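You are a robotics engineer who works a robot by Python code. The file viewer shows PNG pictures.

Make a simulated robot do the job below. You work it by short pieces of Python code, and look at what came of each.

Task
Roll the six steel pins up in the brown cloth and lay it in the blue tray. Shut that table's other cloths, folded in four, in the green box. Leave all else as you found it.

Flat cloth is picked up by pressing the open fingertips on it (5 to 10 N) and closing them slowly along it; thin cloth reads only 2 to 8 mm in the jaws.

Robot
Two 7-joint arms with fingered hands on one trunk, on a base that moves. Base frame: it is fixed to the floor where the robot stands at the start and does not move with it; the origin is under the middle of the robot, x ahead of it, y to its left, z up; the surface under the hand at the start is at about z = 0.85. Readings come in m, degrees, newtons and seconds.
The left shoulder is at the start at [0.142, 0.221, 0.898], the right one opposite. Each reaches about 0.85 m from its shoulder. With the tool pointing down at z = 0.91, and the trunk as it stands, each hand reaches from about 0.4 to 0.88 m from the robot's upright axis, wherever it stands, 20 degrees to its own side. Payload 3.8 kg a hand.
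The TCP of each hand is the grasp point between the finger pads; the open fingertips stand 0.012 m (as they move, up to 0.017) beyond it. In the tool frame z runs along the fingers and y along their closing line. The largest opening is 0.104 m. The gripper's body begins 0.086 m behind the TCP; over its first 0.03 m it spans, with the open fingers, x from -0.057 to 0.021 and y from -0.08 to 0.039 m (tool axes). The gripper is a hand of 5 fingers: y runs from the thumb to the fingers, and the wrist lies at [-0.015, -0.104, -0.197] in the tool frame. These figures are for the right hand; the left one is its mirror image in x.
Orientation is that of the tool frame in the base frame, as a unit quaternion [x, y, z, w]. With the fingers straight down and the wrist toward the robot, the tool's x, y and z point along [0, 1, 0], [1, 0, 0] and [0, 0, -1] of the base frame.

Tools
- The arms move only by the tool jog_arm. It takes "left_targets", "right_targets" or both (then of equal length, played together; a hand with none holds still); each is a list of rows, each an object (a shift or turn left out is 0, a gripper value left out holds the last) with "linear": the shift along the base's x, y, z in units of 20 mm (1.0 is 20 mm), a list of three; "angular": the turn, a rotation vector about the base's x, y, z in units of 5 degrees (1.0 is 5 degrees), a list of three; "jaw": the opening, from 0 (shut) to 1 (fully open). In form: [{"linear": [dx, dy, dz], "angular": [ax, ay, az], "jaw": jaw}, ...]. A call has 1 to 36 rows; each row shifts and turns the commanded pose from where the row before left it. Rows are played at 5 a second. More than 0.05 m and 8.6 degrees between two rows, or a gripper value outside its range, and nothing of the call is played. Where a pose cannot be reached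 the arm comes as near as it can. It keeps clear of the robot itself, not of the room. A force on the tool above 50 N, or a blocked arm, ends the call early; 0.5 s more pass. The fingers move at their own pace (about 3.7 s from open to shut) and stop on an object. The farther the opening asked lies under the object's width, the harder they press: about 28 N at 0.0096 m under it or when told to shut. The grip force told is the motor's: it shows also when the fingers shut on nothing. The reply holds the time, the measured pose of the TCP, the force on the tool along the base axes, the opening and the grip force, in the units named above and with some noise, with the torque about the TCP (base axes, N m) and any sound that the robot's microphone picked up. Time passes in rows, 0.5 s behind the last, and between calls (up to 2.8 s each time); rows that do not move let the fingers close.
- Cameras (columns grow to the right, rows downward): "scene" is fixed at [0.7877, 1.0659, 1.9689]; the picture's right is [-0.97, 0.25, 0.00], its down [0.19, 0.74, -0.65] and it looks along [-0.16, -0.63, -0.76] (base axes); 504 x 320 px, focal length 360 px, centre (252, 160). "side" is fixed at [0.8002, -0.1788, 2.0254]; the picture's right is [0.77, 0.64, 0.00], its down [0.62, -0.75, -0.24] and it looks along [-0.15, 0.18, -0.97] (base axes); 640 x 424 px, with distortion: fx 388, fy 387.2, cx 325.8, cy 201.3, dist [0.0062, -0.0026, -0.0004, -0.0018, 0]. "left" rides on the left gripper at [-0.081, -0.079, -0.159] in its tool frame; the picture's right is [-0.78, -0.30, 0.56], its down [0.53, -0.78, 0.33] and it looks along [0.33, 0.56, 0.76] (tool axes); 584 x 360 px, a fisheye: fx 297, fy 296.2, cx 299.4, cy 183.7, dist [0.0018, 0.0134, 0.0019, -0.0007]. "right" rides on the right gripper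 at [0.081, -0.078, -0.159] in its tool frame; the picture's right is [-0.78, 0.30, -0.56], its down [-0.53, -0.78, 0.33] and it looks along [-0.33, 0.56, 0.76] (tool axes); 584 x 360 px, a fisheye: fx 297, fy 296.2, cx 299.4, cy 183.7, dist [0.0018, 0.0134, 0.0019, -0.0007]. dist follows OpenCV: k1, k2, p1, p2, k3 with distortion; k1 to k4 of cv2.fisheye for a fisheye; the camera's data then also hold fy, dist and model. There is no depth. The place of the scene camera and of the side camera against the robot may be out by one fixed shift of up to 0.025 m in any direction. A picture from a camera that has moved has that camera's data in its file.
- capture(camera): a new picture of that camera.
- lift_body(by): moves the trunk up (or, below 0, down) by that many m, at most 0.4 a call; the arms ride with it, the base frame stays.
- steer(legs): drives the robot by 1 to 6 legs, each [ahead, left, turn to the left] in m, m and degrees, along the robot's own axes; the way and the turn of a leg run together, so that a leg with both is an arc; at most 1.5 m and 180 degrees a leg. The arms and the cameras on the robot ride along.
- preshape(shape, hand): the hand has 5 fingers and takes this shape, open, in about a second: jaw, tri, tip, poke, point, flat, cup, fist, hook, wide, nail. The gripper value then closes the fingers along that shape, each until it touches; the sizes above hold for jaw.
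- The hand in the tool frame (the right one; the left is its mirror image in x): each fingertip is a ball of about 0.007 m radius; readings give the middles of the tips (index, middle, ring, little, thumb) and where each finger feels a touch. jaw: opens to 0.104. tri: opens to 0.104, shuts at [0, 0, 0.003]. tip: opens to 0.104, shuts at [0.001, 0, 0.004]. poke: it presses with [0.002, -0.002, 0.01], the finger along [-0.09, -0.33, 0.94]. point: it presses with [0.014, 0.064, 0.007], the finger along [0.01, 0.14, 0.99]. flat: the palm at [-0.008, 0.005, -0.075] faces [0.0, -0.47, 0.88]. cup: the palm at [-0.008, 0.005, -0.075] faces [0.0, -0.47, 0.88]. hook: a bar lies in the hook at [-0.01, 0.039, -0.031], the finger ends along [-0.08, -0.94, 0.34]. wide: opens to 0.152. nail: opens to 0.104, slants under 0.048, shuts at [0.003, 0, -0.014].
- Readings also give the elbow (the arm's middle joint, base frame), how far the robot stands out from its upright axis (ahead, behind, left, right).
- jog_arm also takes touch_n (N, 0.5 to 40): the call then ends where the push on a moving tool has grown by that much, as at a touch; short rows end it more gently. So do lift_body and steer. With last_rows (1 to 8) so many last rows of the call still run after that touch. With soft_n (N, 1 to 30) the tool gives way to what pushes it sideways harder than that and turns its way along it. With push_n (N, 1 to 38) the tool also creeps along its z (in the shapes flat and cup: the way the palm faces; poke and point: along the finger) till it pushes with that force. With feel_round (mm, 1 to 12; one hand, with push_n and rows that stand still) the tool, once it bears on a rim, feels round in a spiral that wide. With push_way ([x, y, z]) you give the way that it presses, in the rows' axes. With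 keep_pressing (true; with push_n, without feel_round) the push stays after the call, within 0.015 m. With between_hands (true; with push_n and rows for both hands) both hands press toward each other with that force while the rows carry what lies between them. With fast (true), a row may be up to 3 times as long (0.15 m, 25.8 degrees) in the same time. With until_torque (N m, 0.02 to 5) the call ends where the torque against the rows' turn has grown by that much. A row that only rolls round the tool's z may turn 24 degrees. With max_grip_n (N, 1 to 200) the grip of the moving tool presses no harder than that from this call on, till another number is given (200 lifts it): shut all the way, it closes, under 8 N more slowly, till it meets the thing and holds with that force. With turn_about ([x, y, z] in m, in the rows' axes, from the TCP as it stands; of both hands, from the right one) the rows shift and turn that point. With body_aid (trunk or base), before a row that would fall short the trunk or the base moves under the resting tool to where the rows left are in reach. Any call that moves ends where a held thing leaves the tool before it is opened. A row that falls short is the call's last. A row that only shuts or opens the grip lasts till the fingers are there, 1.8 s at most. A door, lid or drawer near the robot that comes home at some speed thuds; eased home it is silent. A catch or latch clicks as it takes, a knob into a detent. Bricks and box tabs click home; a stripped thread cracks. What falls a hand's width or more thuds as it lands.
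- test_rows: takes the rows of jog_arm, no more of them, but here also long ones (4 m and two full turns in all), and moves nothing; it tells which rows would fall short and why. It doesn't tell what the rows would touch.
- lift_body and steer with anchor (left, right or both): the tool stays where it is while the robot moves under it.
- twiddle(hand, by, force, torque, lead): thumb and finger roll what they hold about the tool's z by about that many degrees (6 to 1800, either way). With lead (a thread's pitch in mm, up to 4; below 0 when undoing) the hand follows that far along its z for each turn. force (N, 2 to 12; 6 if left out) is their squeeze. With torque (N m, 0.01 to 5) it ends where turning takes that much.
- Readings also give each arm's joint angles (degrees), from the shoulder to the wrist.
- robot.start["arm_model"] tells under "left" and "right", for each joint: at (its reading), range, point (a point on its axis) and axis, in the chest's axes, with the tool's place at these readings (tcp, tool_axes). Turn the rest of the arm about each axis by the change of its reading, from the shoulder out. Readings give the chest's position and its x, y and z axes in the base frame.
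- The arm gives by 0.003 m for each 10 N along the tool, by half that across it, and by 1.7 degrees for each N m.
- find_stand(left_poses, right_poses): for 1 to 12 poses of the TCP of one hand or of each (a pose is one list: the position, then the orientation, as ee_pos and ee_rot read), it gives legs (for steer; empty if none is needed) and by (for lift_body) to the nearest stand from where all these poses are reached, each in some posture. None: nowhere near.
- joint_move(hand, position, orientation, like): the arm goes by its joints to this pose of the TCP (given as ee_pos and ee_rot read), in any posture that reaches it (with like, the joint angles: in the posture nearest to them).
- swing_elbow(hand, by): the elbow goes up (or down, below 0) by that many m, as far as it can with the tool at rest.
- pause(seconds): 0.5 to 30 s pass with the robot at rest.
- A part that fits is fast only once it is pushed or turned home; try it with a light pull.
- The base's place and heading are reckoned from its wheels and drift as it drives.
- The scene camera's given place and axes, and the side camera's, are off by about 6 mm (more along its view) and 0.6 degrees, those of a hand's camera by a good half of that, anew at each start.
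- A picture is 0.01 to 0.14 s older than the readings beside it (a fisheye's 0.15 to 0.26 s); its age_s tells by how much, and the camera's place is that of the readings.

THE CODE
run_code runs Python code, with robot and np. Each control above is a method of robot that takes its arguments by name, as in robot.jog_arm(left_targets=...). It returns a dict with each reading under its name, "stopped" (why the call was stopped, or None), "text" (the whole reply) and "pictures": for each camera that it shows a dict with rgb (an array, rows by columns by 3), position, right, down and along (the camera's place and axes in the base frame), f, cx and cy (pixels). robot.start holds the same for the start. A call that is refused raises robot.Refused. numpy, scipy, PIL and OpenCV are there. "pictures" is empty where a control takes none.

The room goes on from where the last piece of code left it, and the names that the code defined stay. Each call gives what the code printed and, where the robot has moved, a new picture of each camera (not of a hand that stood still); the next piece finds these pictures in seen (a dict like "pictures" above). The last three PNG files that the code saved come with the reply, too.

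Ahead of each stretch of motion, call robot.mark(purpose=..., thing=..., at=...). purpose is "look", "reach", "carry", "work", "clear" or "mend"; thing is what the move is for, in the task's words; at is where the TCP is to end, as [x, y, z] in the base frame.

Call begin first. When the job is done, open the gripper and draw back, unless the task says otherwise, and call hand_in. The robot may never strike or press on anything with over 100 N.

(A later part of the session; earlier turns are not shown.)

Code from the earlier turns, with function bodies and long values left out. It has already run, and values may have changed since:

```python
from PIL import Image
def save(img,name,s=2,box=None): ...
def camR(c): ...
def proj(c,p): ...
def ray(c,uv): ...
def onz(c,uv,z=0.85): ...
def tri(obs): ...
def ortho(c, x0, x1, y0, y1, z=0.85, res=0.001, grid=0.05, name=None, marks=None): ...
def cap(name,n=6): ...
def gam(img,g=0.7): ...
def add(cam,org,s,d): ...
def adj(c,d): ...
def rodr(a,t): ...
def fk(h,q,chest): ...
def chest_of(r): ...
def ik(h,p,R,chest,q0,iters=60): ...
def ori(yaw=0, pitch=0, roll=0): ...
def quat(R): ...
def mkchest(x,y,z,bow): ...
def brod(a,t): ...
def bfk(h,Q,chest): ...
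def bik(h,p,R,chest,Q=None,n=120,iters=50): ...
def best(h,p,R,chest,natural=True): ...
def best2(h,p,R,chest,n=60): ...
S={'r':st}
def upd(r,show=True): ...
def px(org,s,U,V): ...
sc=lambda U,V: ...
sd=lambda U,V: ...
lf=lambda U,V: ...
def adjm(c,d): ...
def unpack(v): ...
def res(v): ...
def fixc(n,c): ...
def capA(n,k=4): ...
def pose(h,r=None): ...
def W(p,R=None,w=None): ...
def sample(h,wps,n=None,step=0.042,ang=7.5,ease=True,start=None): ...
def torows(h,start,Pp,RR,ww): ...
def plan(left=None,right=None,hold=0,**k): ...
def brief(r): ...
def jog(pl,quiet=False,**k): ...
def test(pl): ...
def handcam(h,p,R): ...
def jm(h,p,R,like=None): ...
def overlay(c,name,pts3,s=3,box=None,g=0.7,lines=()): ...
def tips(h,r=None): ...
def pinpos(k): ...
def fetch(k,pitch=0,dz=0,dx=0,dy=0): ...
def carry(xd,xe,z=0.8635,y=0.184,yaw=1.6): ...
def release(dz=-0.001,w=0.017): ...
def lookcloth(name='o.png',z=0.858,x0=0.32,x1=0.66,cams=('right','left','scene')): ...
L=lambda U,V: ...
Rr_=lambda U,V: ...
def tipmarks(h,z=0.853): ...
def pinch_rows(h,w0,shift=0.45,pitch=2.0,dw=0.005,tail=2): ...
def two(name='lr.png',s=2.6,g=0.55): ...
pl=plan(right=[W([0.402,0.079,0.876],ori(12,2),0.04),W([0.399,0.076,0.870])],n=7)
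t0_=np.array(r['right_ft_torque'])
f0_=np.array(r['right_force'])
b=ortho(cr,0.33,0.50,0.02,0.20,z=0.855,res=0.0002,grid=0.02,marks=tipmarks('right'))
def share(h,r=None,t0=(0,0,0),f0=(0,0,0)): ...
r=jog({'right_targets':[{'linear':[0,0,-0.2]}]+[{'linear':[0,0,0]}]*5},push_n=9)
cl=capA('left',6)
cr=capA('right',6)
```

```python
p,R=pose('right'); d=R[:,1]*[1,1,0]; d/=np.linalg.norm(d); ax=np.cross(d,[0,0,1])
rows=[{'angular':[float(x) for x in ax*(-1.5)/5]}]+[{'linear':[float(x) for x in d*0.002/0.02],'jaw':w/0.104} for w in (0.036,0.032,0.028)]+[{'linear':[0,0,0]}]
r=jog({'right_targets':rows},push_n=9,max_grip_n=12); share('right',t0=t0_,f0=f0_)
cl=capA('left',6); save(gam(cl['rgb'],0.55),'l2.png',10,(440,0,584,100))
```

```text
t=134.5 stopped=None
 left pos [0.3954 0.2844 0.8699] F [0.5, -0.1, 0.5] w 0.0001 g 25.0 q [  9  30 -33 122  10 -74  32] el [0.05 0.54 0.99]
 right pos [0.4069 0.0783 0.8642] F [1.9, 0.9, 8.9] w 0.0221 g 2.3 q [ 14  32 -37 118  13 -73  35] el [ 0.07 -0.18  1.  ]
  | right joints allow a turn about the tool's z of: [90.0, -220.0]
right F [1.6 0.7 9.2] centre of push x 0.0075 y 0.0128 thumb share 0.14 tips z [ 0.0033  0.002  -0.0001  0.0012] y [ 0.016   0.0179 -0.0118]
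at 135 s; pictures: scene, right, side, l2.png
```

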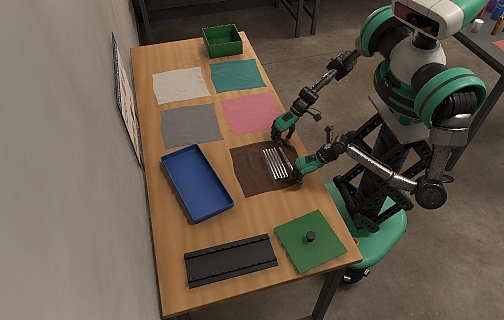

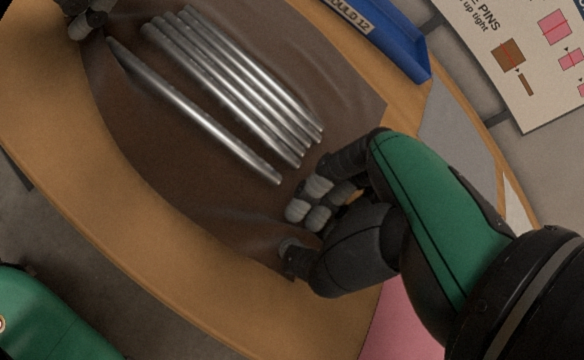

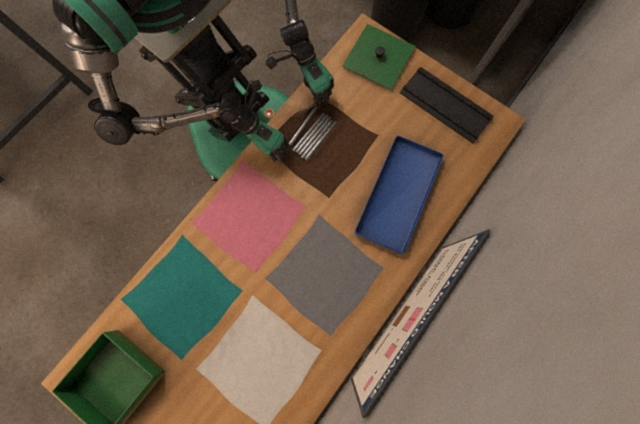

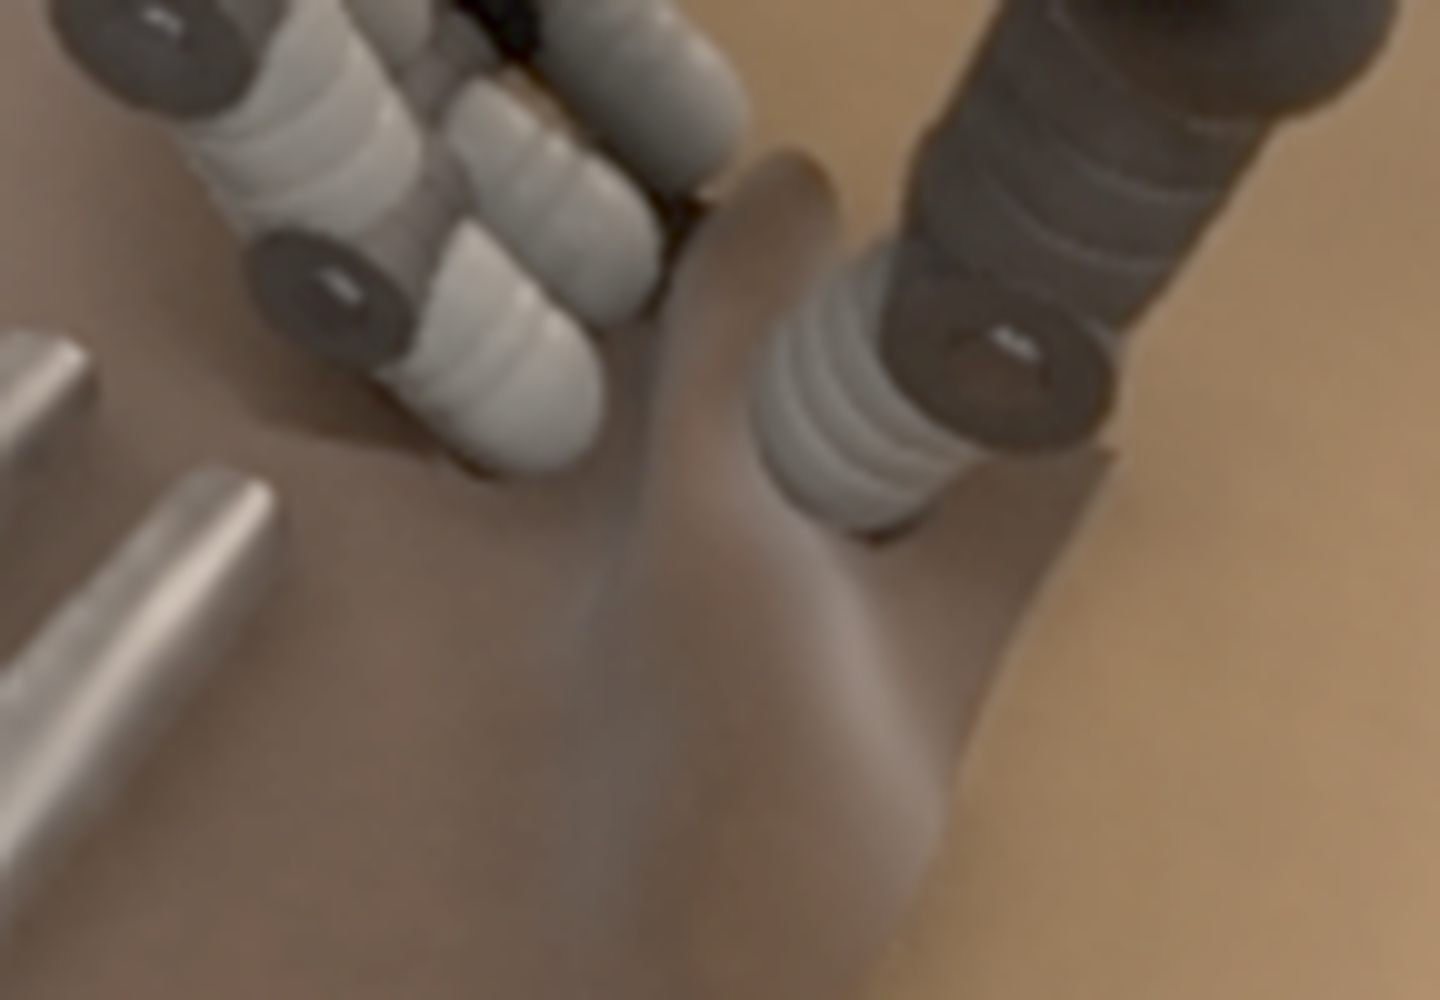

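```python
rows=[{'linear':[float(x) for x in d*0.002/0.02],'angular':[float(x) for x in ax*1.0/5],'jaw':0.016/0.104},{'linear':[float(x) for x in d*0.002/0.02],'jaw':0.008/0.104},{'jaw':0.0},{'jaw':0.0}]
r=jog({'right_targets':rows},push_n=6,max_grip_n=12); share('right',t0=t0_,f0=f0_)
cl=capA('left',6); save(gam(cl['rgb'],0.55),'l2.png',10,(440,0,584,100))
```

```text
t=135.9 stopped=None
 left pos [0.3952 0.2844 0.87  ] F [0.7, -0.1, 0.8] w 0.0001 g 25.1 q [  9  30 -33 122  10 -74  32] el [0.05 0.54 0.99]
 right pos [0.4098 0.079  0.8636] F [0.4, 1.6, 7.3] w 0.0109 g 12.1 q [ 14  32 -37 118  12 -72  35] el [ 0.07 -0.18  1.  ]
  | left_mean force: [0.53, -0.1, 0.64]
  | right_mean force: [0.38, 0.76, 5.78]
  | right_touch: [[0.0097, 0.01, 0.0108], -, -, -, -]
  | right joints allow a turn about the tool's z of: [90.0, -220.0]
right F [0.1 0.6 6.1] centre of push x 0.0104 y 0.0111 thumb share -0.15 tips z [ 0.0031  0.0023 -0.0009  0.0001] y [ 0.0086  0.0095 -0.005 ]
at 136 s; pictures: scene, right, side, l2.png
```

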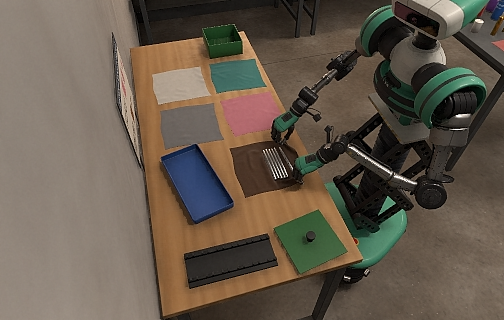

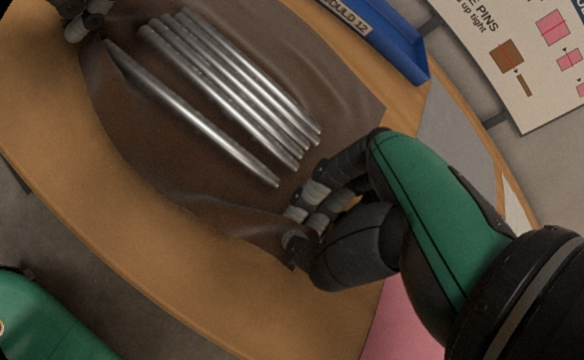

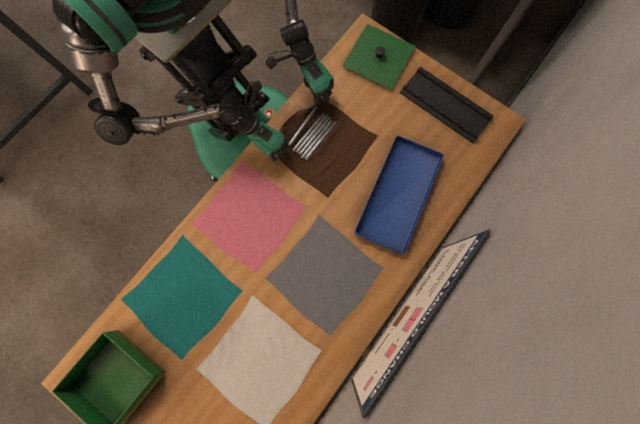

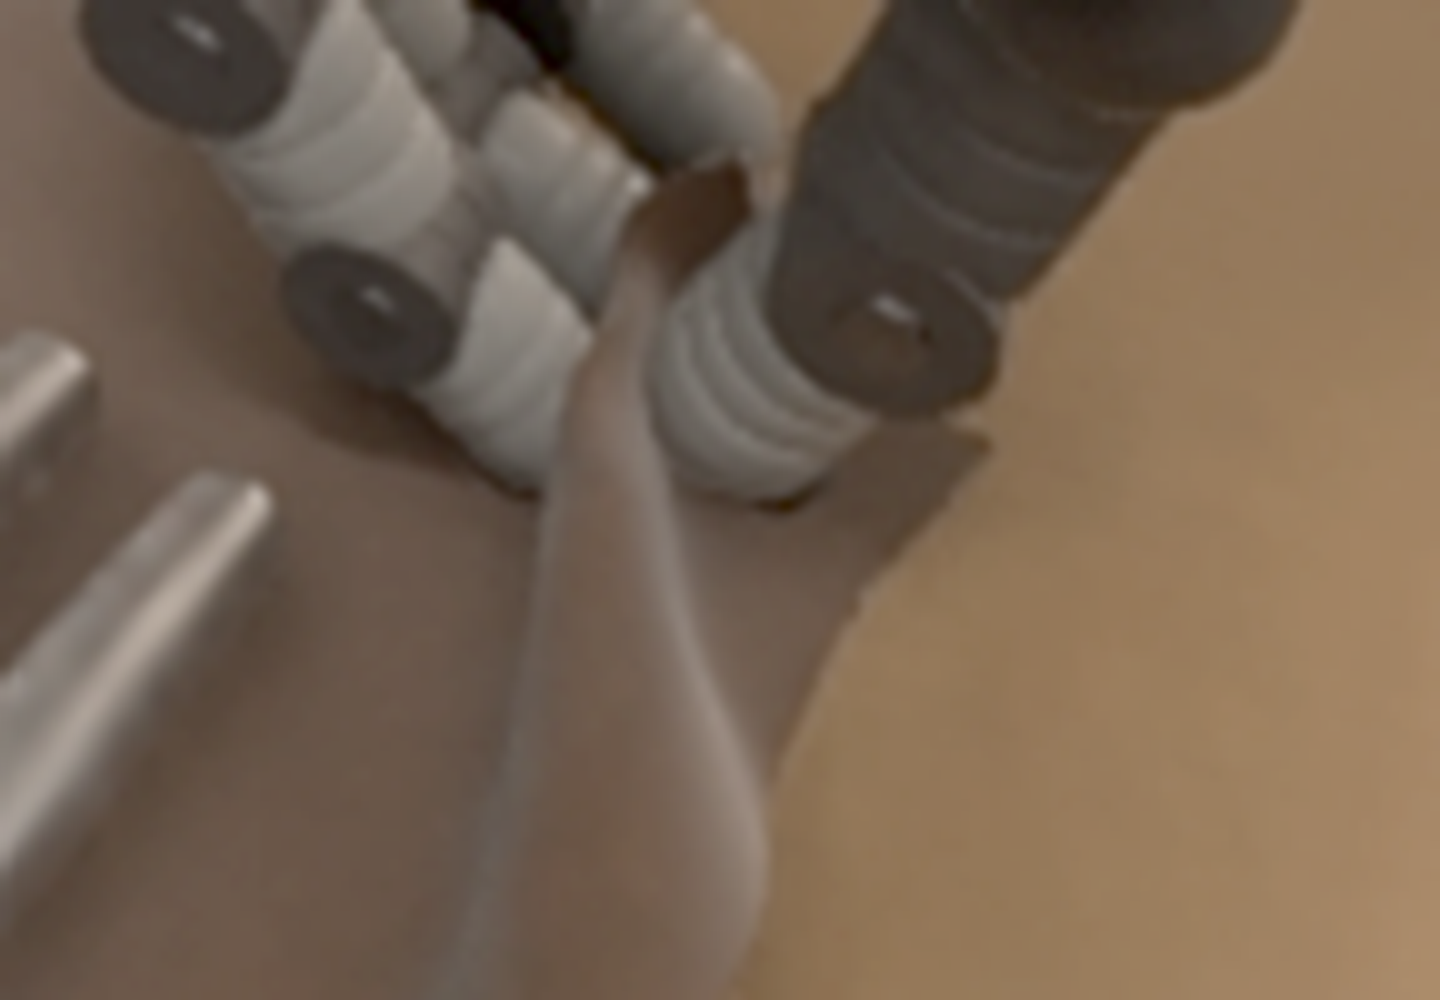

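```python
robot.mark(purpose='work',thing='brown cloth',at=[0.432,0.288,0.906])
r=jog(plan(left=[W([0.405,0.286,0.885]),W([0.432,0.288,0.906])],right=[W([0.42,0.078,0.875]),W([0.444,0.076,0.893])],step=0.008))
print(r['left_fingertips'],r['right_fingertips'])
cl,cr=two()
```

```text
t=138.2 stopped=None
 left pos [0.4325 0.2879 0.9055] F [-0.1, -0.5, 0.1] w 0.0001 g 25.1 q [ 17  28 -31 118  14 -79  29] el [0.09 0.52 1.  ]
 right pos [0.4436 0.0751 0.8889] F [0.0, 0.5, -0.5] w 0.0070 g 11.6 q [ 21  30 -35 114  17 -75  31] el [ 0.1  -0.17  1.  ]
  | left joints allow a turn about the tool's z of: [210.0, -80.0]
  | right joints allow a turn about the tool's z of: [90.0, -210.0]
[[-0.0067, -0.0004, 0.0002], [0.0114, 0.0038, 0.0031], [0.0275, 0.0012, 0.0014], [0.0423, 0.0039, -0.0114], [0.0015, 0.0127, -0.0055]] [[0.0056, 0.0086, 0.0031], [-0.0109, 0.0079, 0.0025], [-0.0275, 0.0068, 0.0004], [-0.0417, 0.0081, -0.0119], [0.0007, -0.0049, 0.0006]]
at 138 s; pictures: scene, right, left, side, l.png, r.png
```

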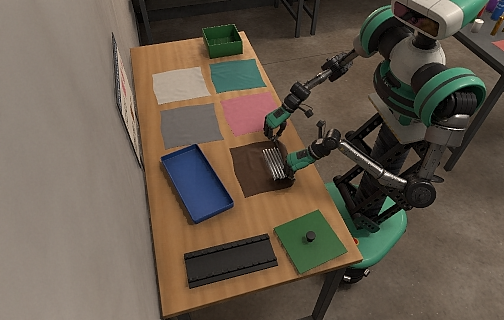

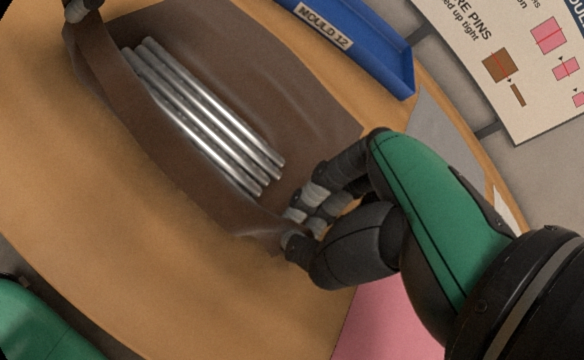

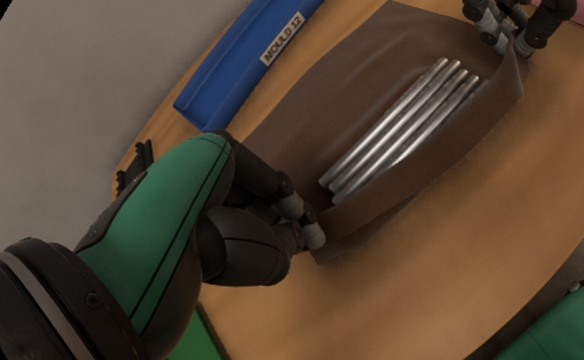

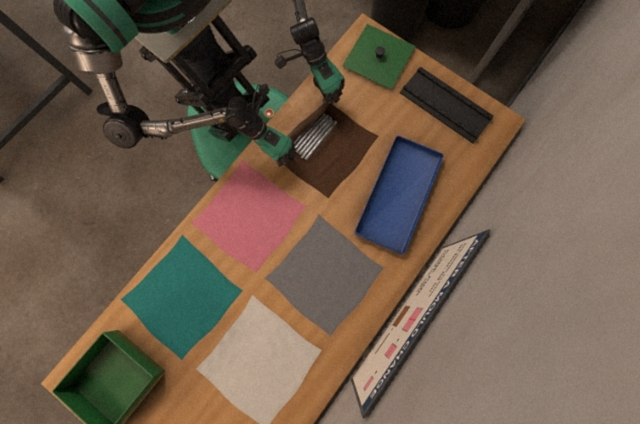

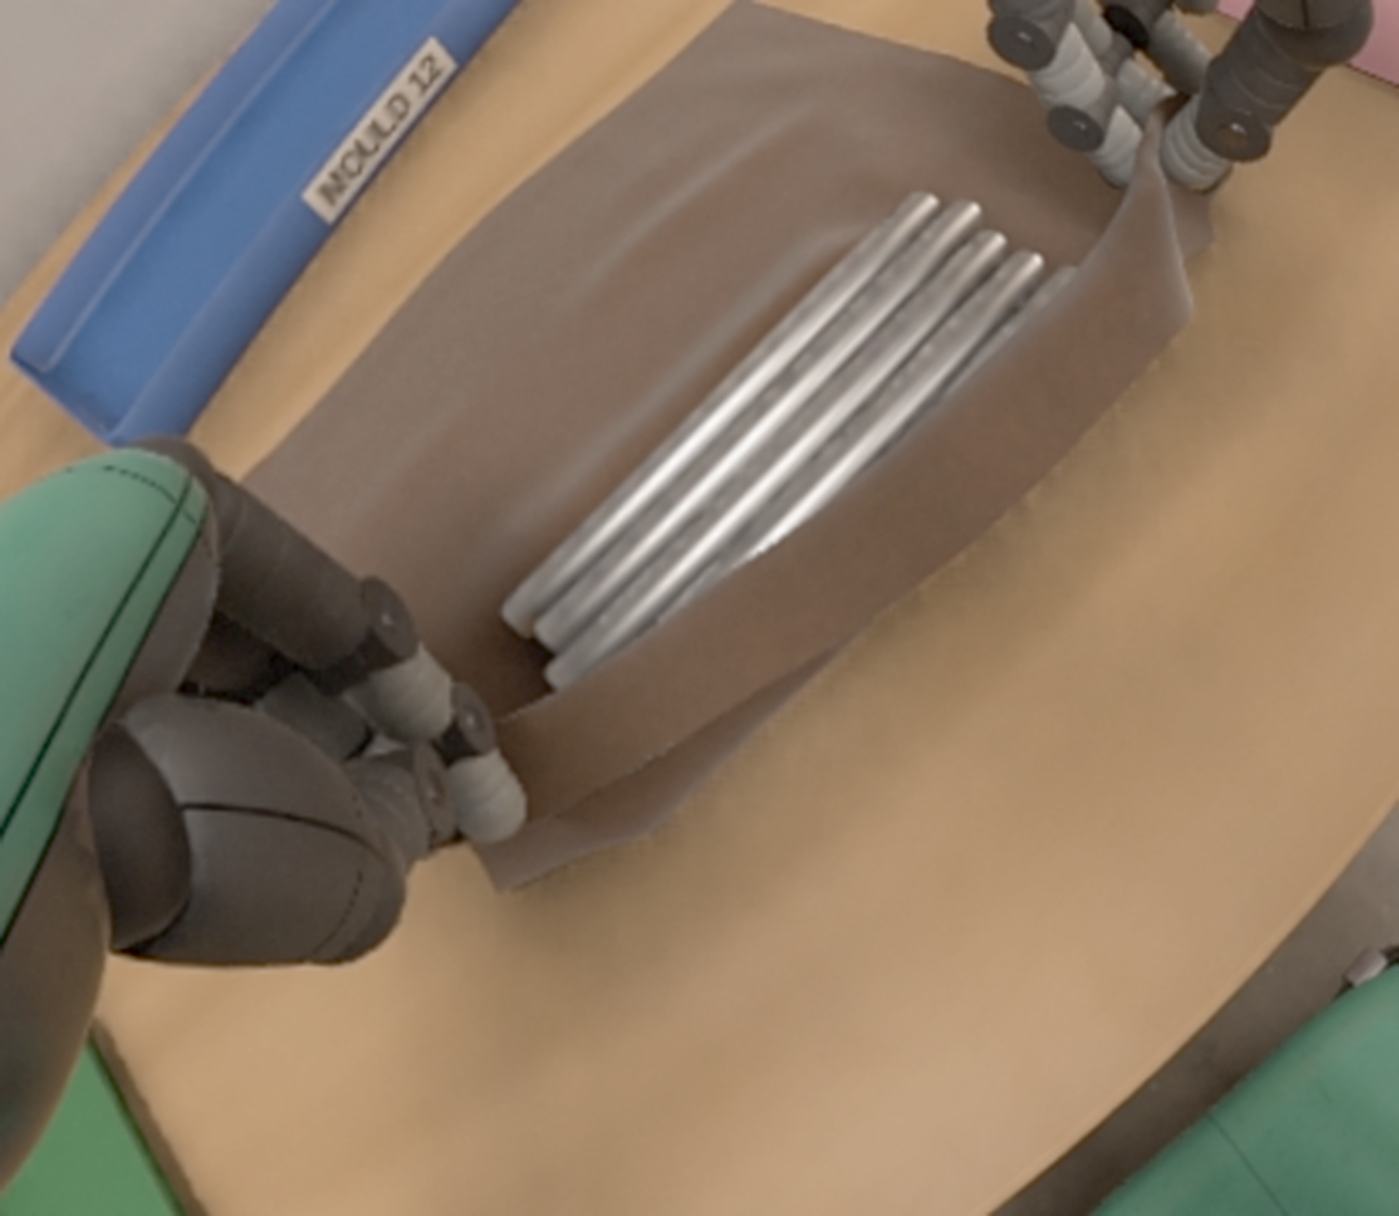

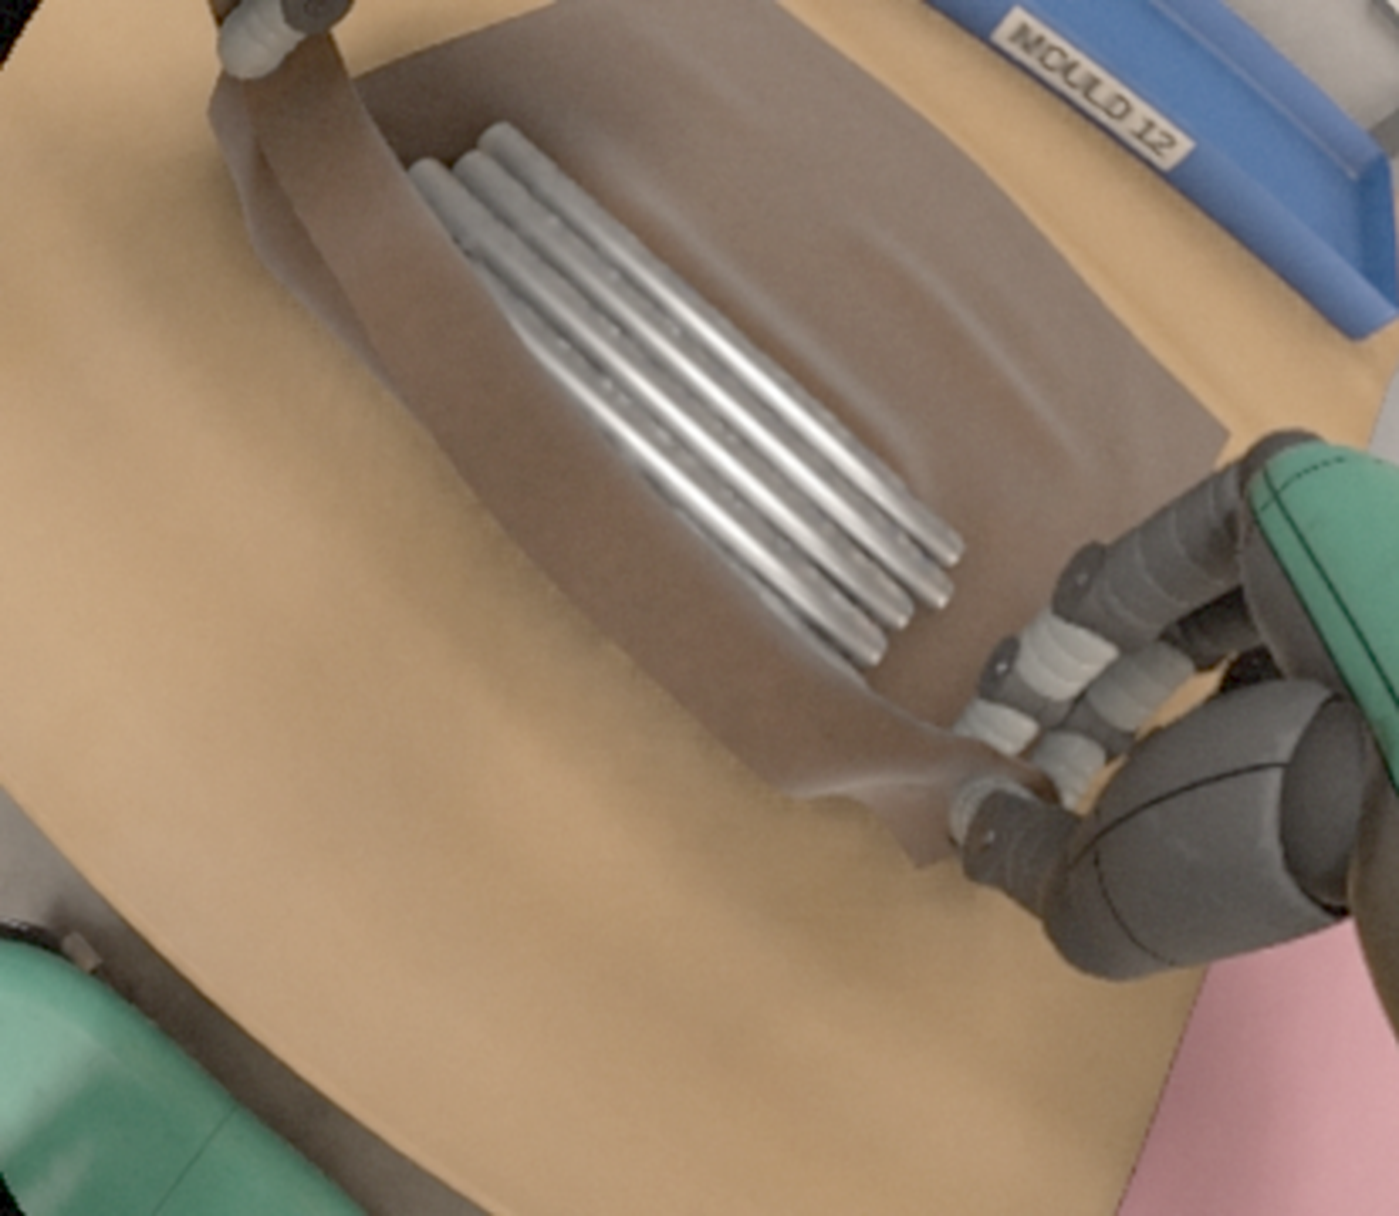

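```python
cn=capA('scene',8); save(gam(cn['rgb'],0.6),'scene.png',14,(235,125,325,200))
cs_=capA('side',8); save(gam(cs_['rgb'],0.6),'side.png',9,(255,80,385,205))
lookcloth()
```

```text
at 139 s; pictures: scene.png, side.png, o.png
```

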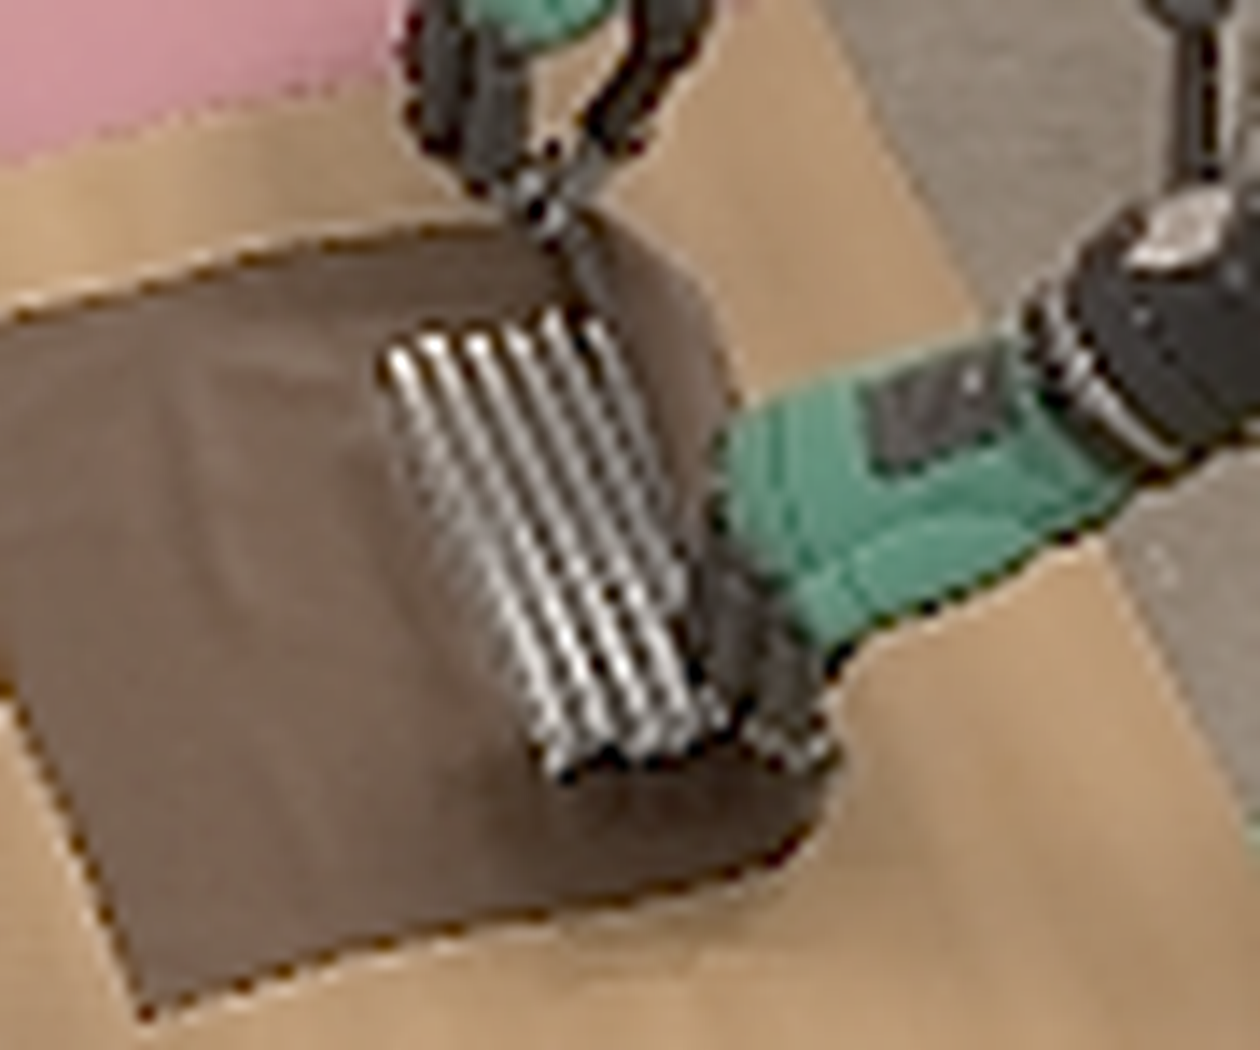

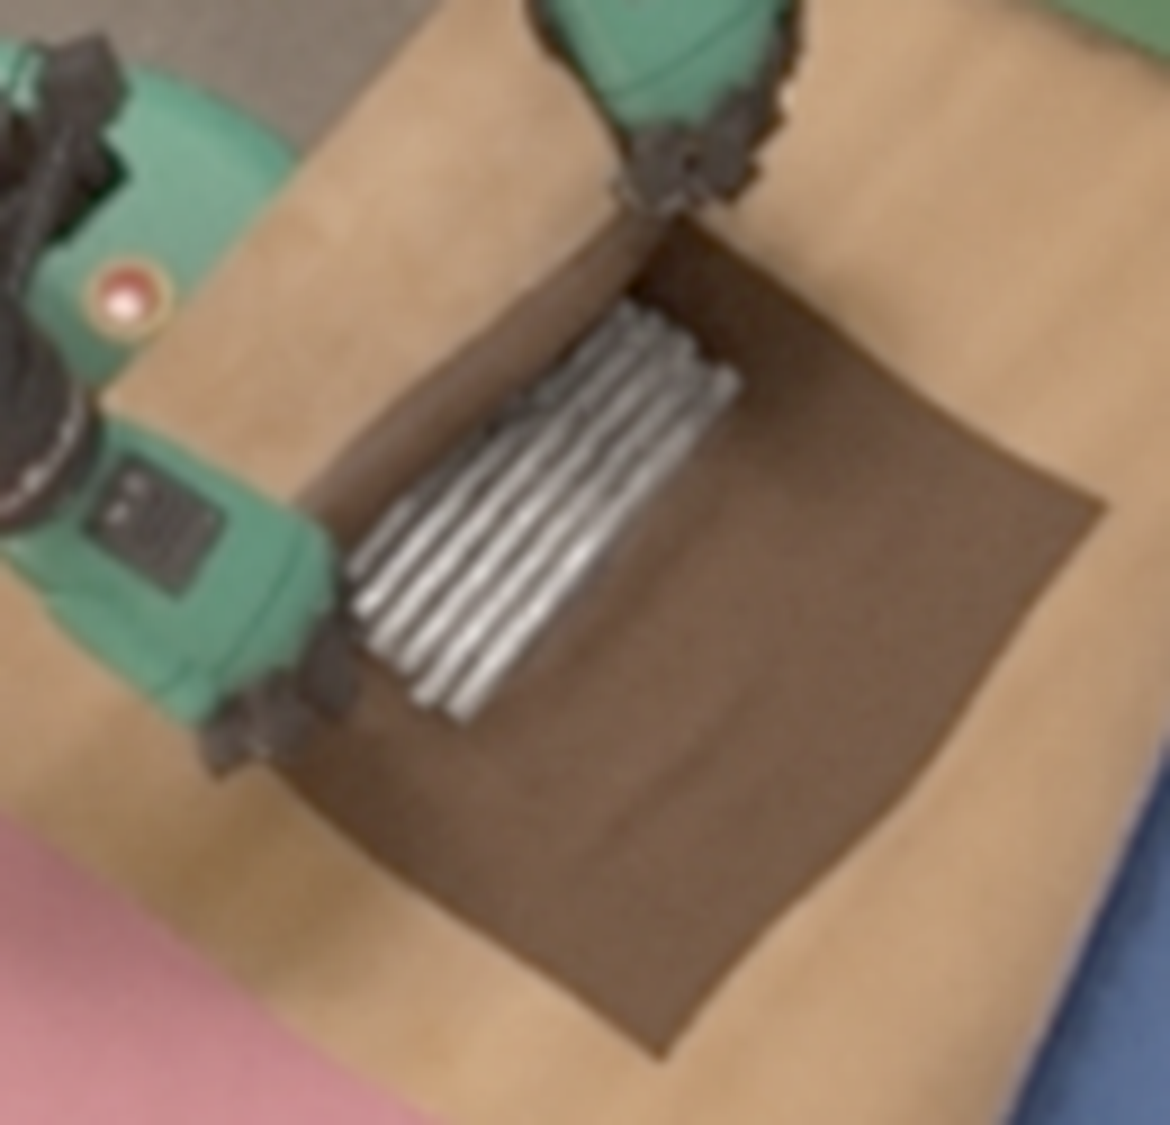

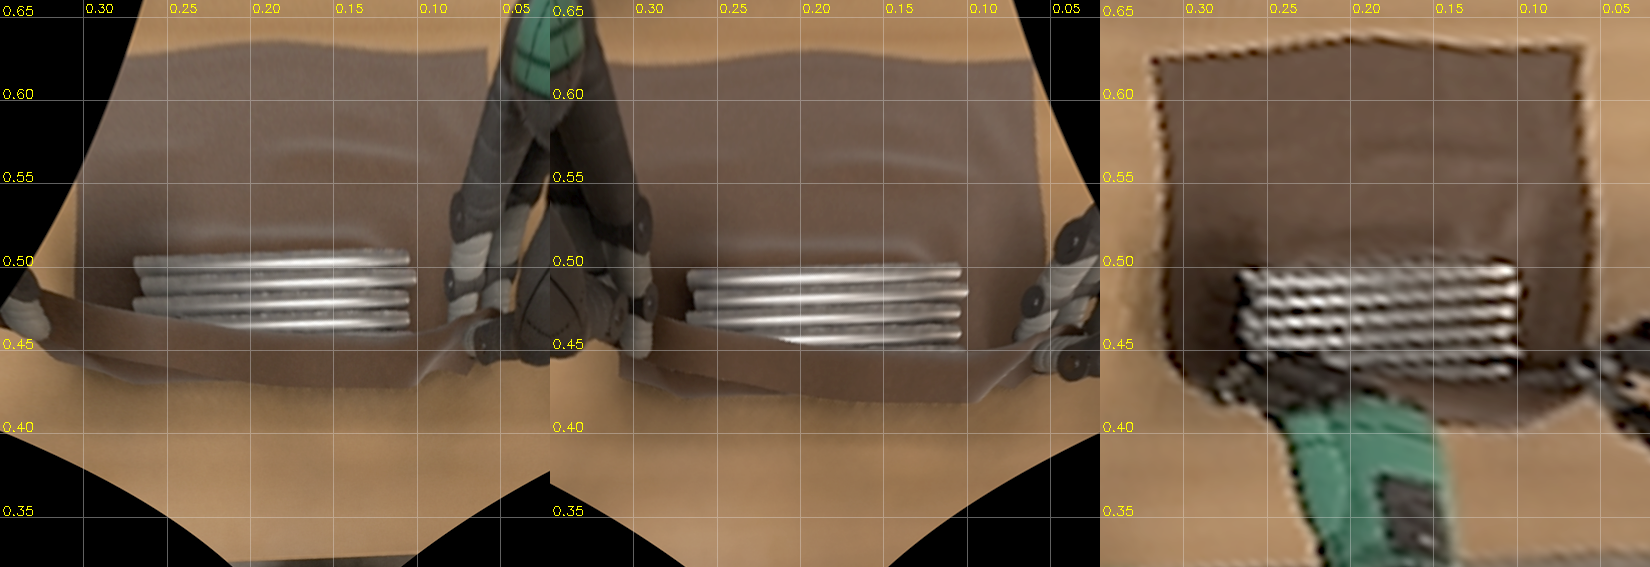

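```python
robot.mark(purpose='work',thing='brown cloth',at=[0.452,0.288,0.934])
r=jog(plan(left=[W([0.452,0.288,0.934])],right=[W([0.462,0.075,0.915])],step=0.007))
def views(g=0.6):
    cn=capA('scene',6); cs_=capA('side',6); cl=capA('left',3); cr=capA('right',3)
    f=lambda c,box,s: np.array(Image.fromarray(gam(c['rgb'],g)).crop(box).resize((int((box[2]-box[0])*s),int((box[3]-box[1])*s)),Image.BICUBIC))
    Image.fromarray(np.hstack([f(cn,(220,125,320,205),8),f(cs_,(260,80,388,208),5)])).save('fix.png')
    Image.fromarray(np.hstack([f(cl,(200,0,584,320),2.2),f(cr,(0,0,384,320),2.2)])).save('hands.png')
    return cl,cr,cn,cs_
cl,cr,cn,cs_=views(); lookcloth()
```

```text
t=140.8 stopped=None
 left pos [0.4521 0.2879 0.9339] F [0.2, -0.1, 0.1] w 0.0001 g 25.2 q [ 22  26 -30 116  17 -82  27] el [0.11 0.52 1.  ]
 right pos [0.4622 0.0747 0.9152] F [-0.1, 0.8, -0.9] w 0.0069 g 12.5 q [ 25  28 -34 112  19 -78  30] el [ 0.12 -0.16  1.01]
  | left joints allow a turn about the tool's z of: [210.0, -80.0]
  | right joints allow a turn about the tool's z of: [80.0, -200.0]
at 141 s; pictures: scene, right, left, side, fix.png, hands.png, o.png
```

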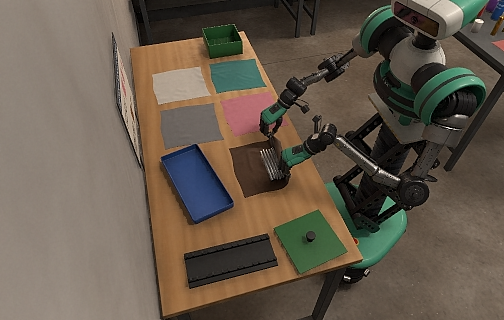

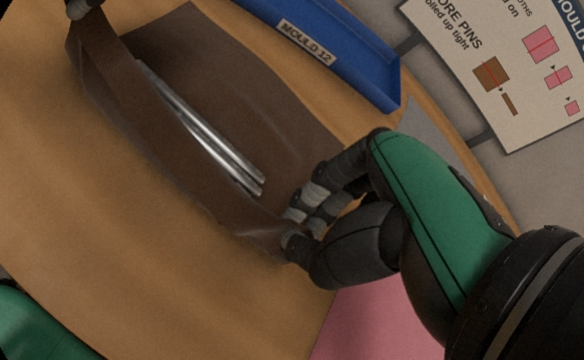

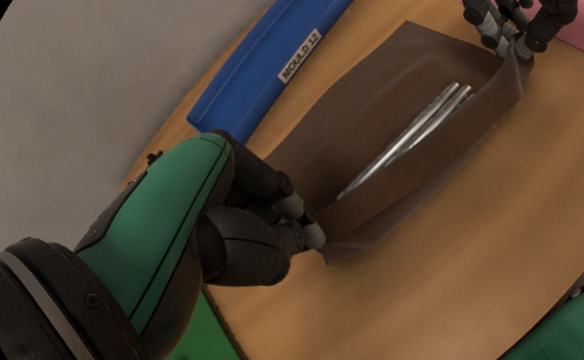

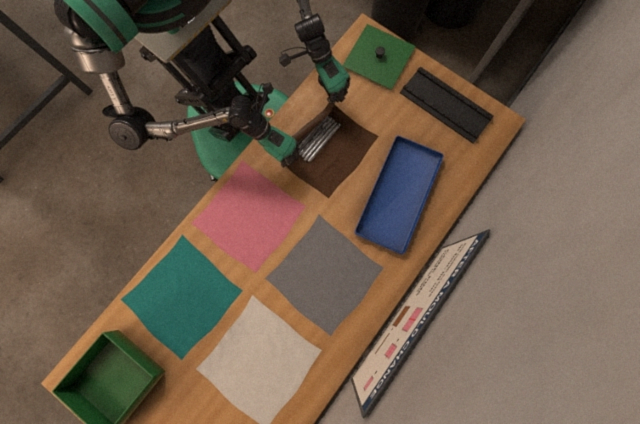

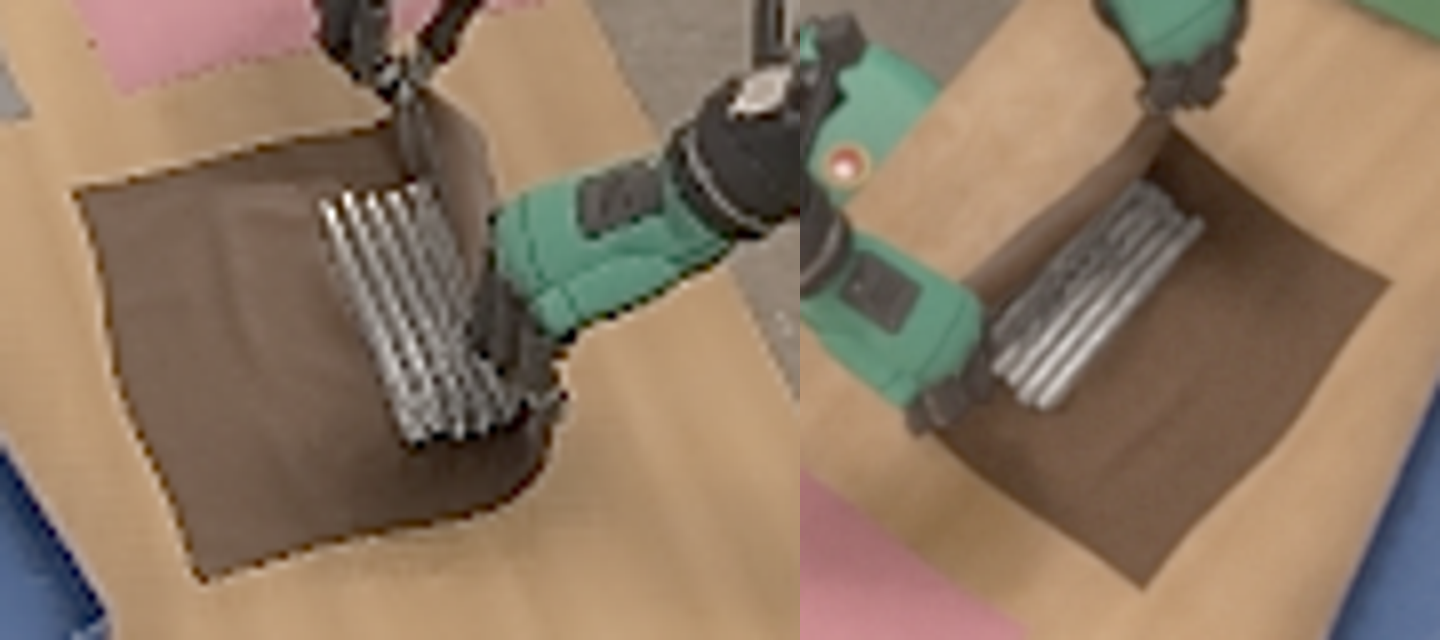

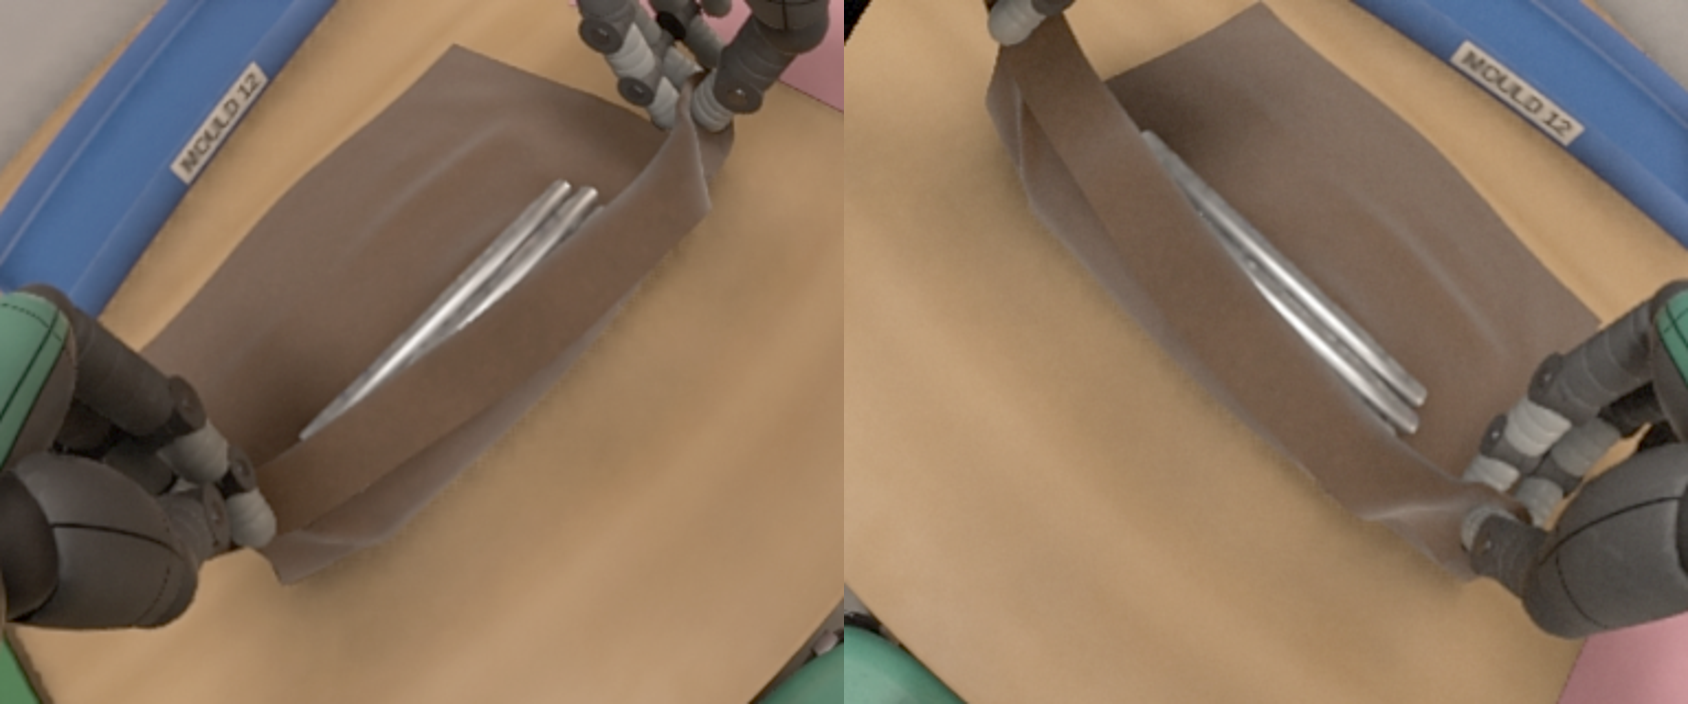

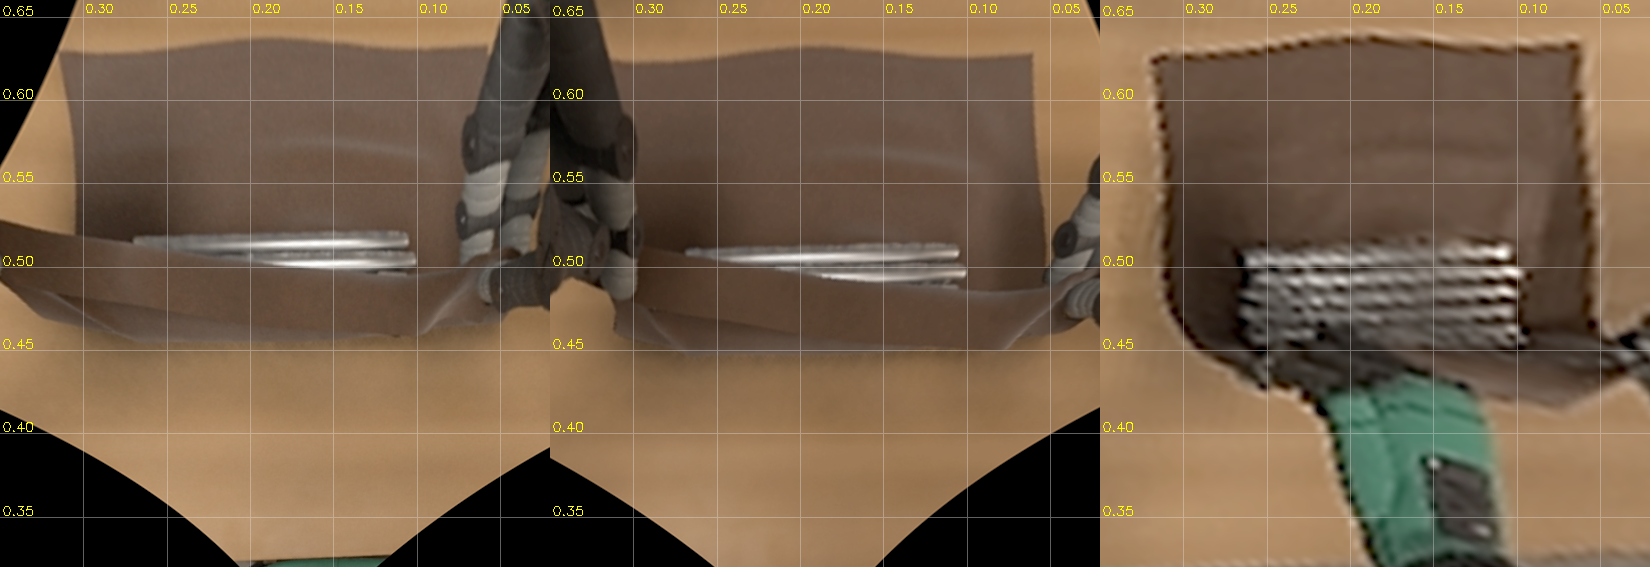

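```python
robot.mark(purpose='work',thing='brown cloth',at=[0.503,0.288,0.884])
pl=plan(left=[W([0.480,0.288,0.924],ori(-12,-12)),W([0.503,0.288,0.886],ori(-12,-28))],right=[W([0.483,0.075,0.908],ori(12,-12)),W([0.500,0.075,0.885],ori(12,-28))],step=0.01,ang=4)
test(pl); r=jog(pl)
cl,cr,cn,cs_=views(); lookcloth()
```

```text
every row is in reach
left fingertips at the last pose, as now bent (base frame): [[0.501, 0.282, 0.886], [0.507, 0.299, 0.881], [0.51, 0.315, 0.884], [0.521, 0.328, 0.894], [0.517, 0.287, 0.885]]
right fingertips at the last pose, as now bent (base frame): [[0.505, 0.083, 0.878], [0.507, 0.066, 0.879], [0.509, 0.05, 0.883], [0.52, 0.037, 0.893], [0.494, 0.075, 0.887]]
t=143.9 stopped=None
 left pos [0.503  0.2878 0.886 ] F [0.2, -0.3, 0.4] w 0.0001 g 25.3 q [ 48  14 -37  72  32 -94  18] el [0.22 0.45 1.06]
 right pos [0.4995 0.0754 0.8855] F [-0.3, 0.2, -0.1] w 0.0069 g 12.2 q [ 48  13 -37  72  32 -95  18] el [ 0.21 -0.09  1.06]
  | left joints allow a turn about the tool's z of: [60.0, -80.0]
  | right joints allow a turn about the tool's z of: [80.0, -60.0]
at 144 s; pictures: scene, right, left, side, fix.png, hands.png, o.png
```

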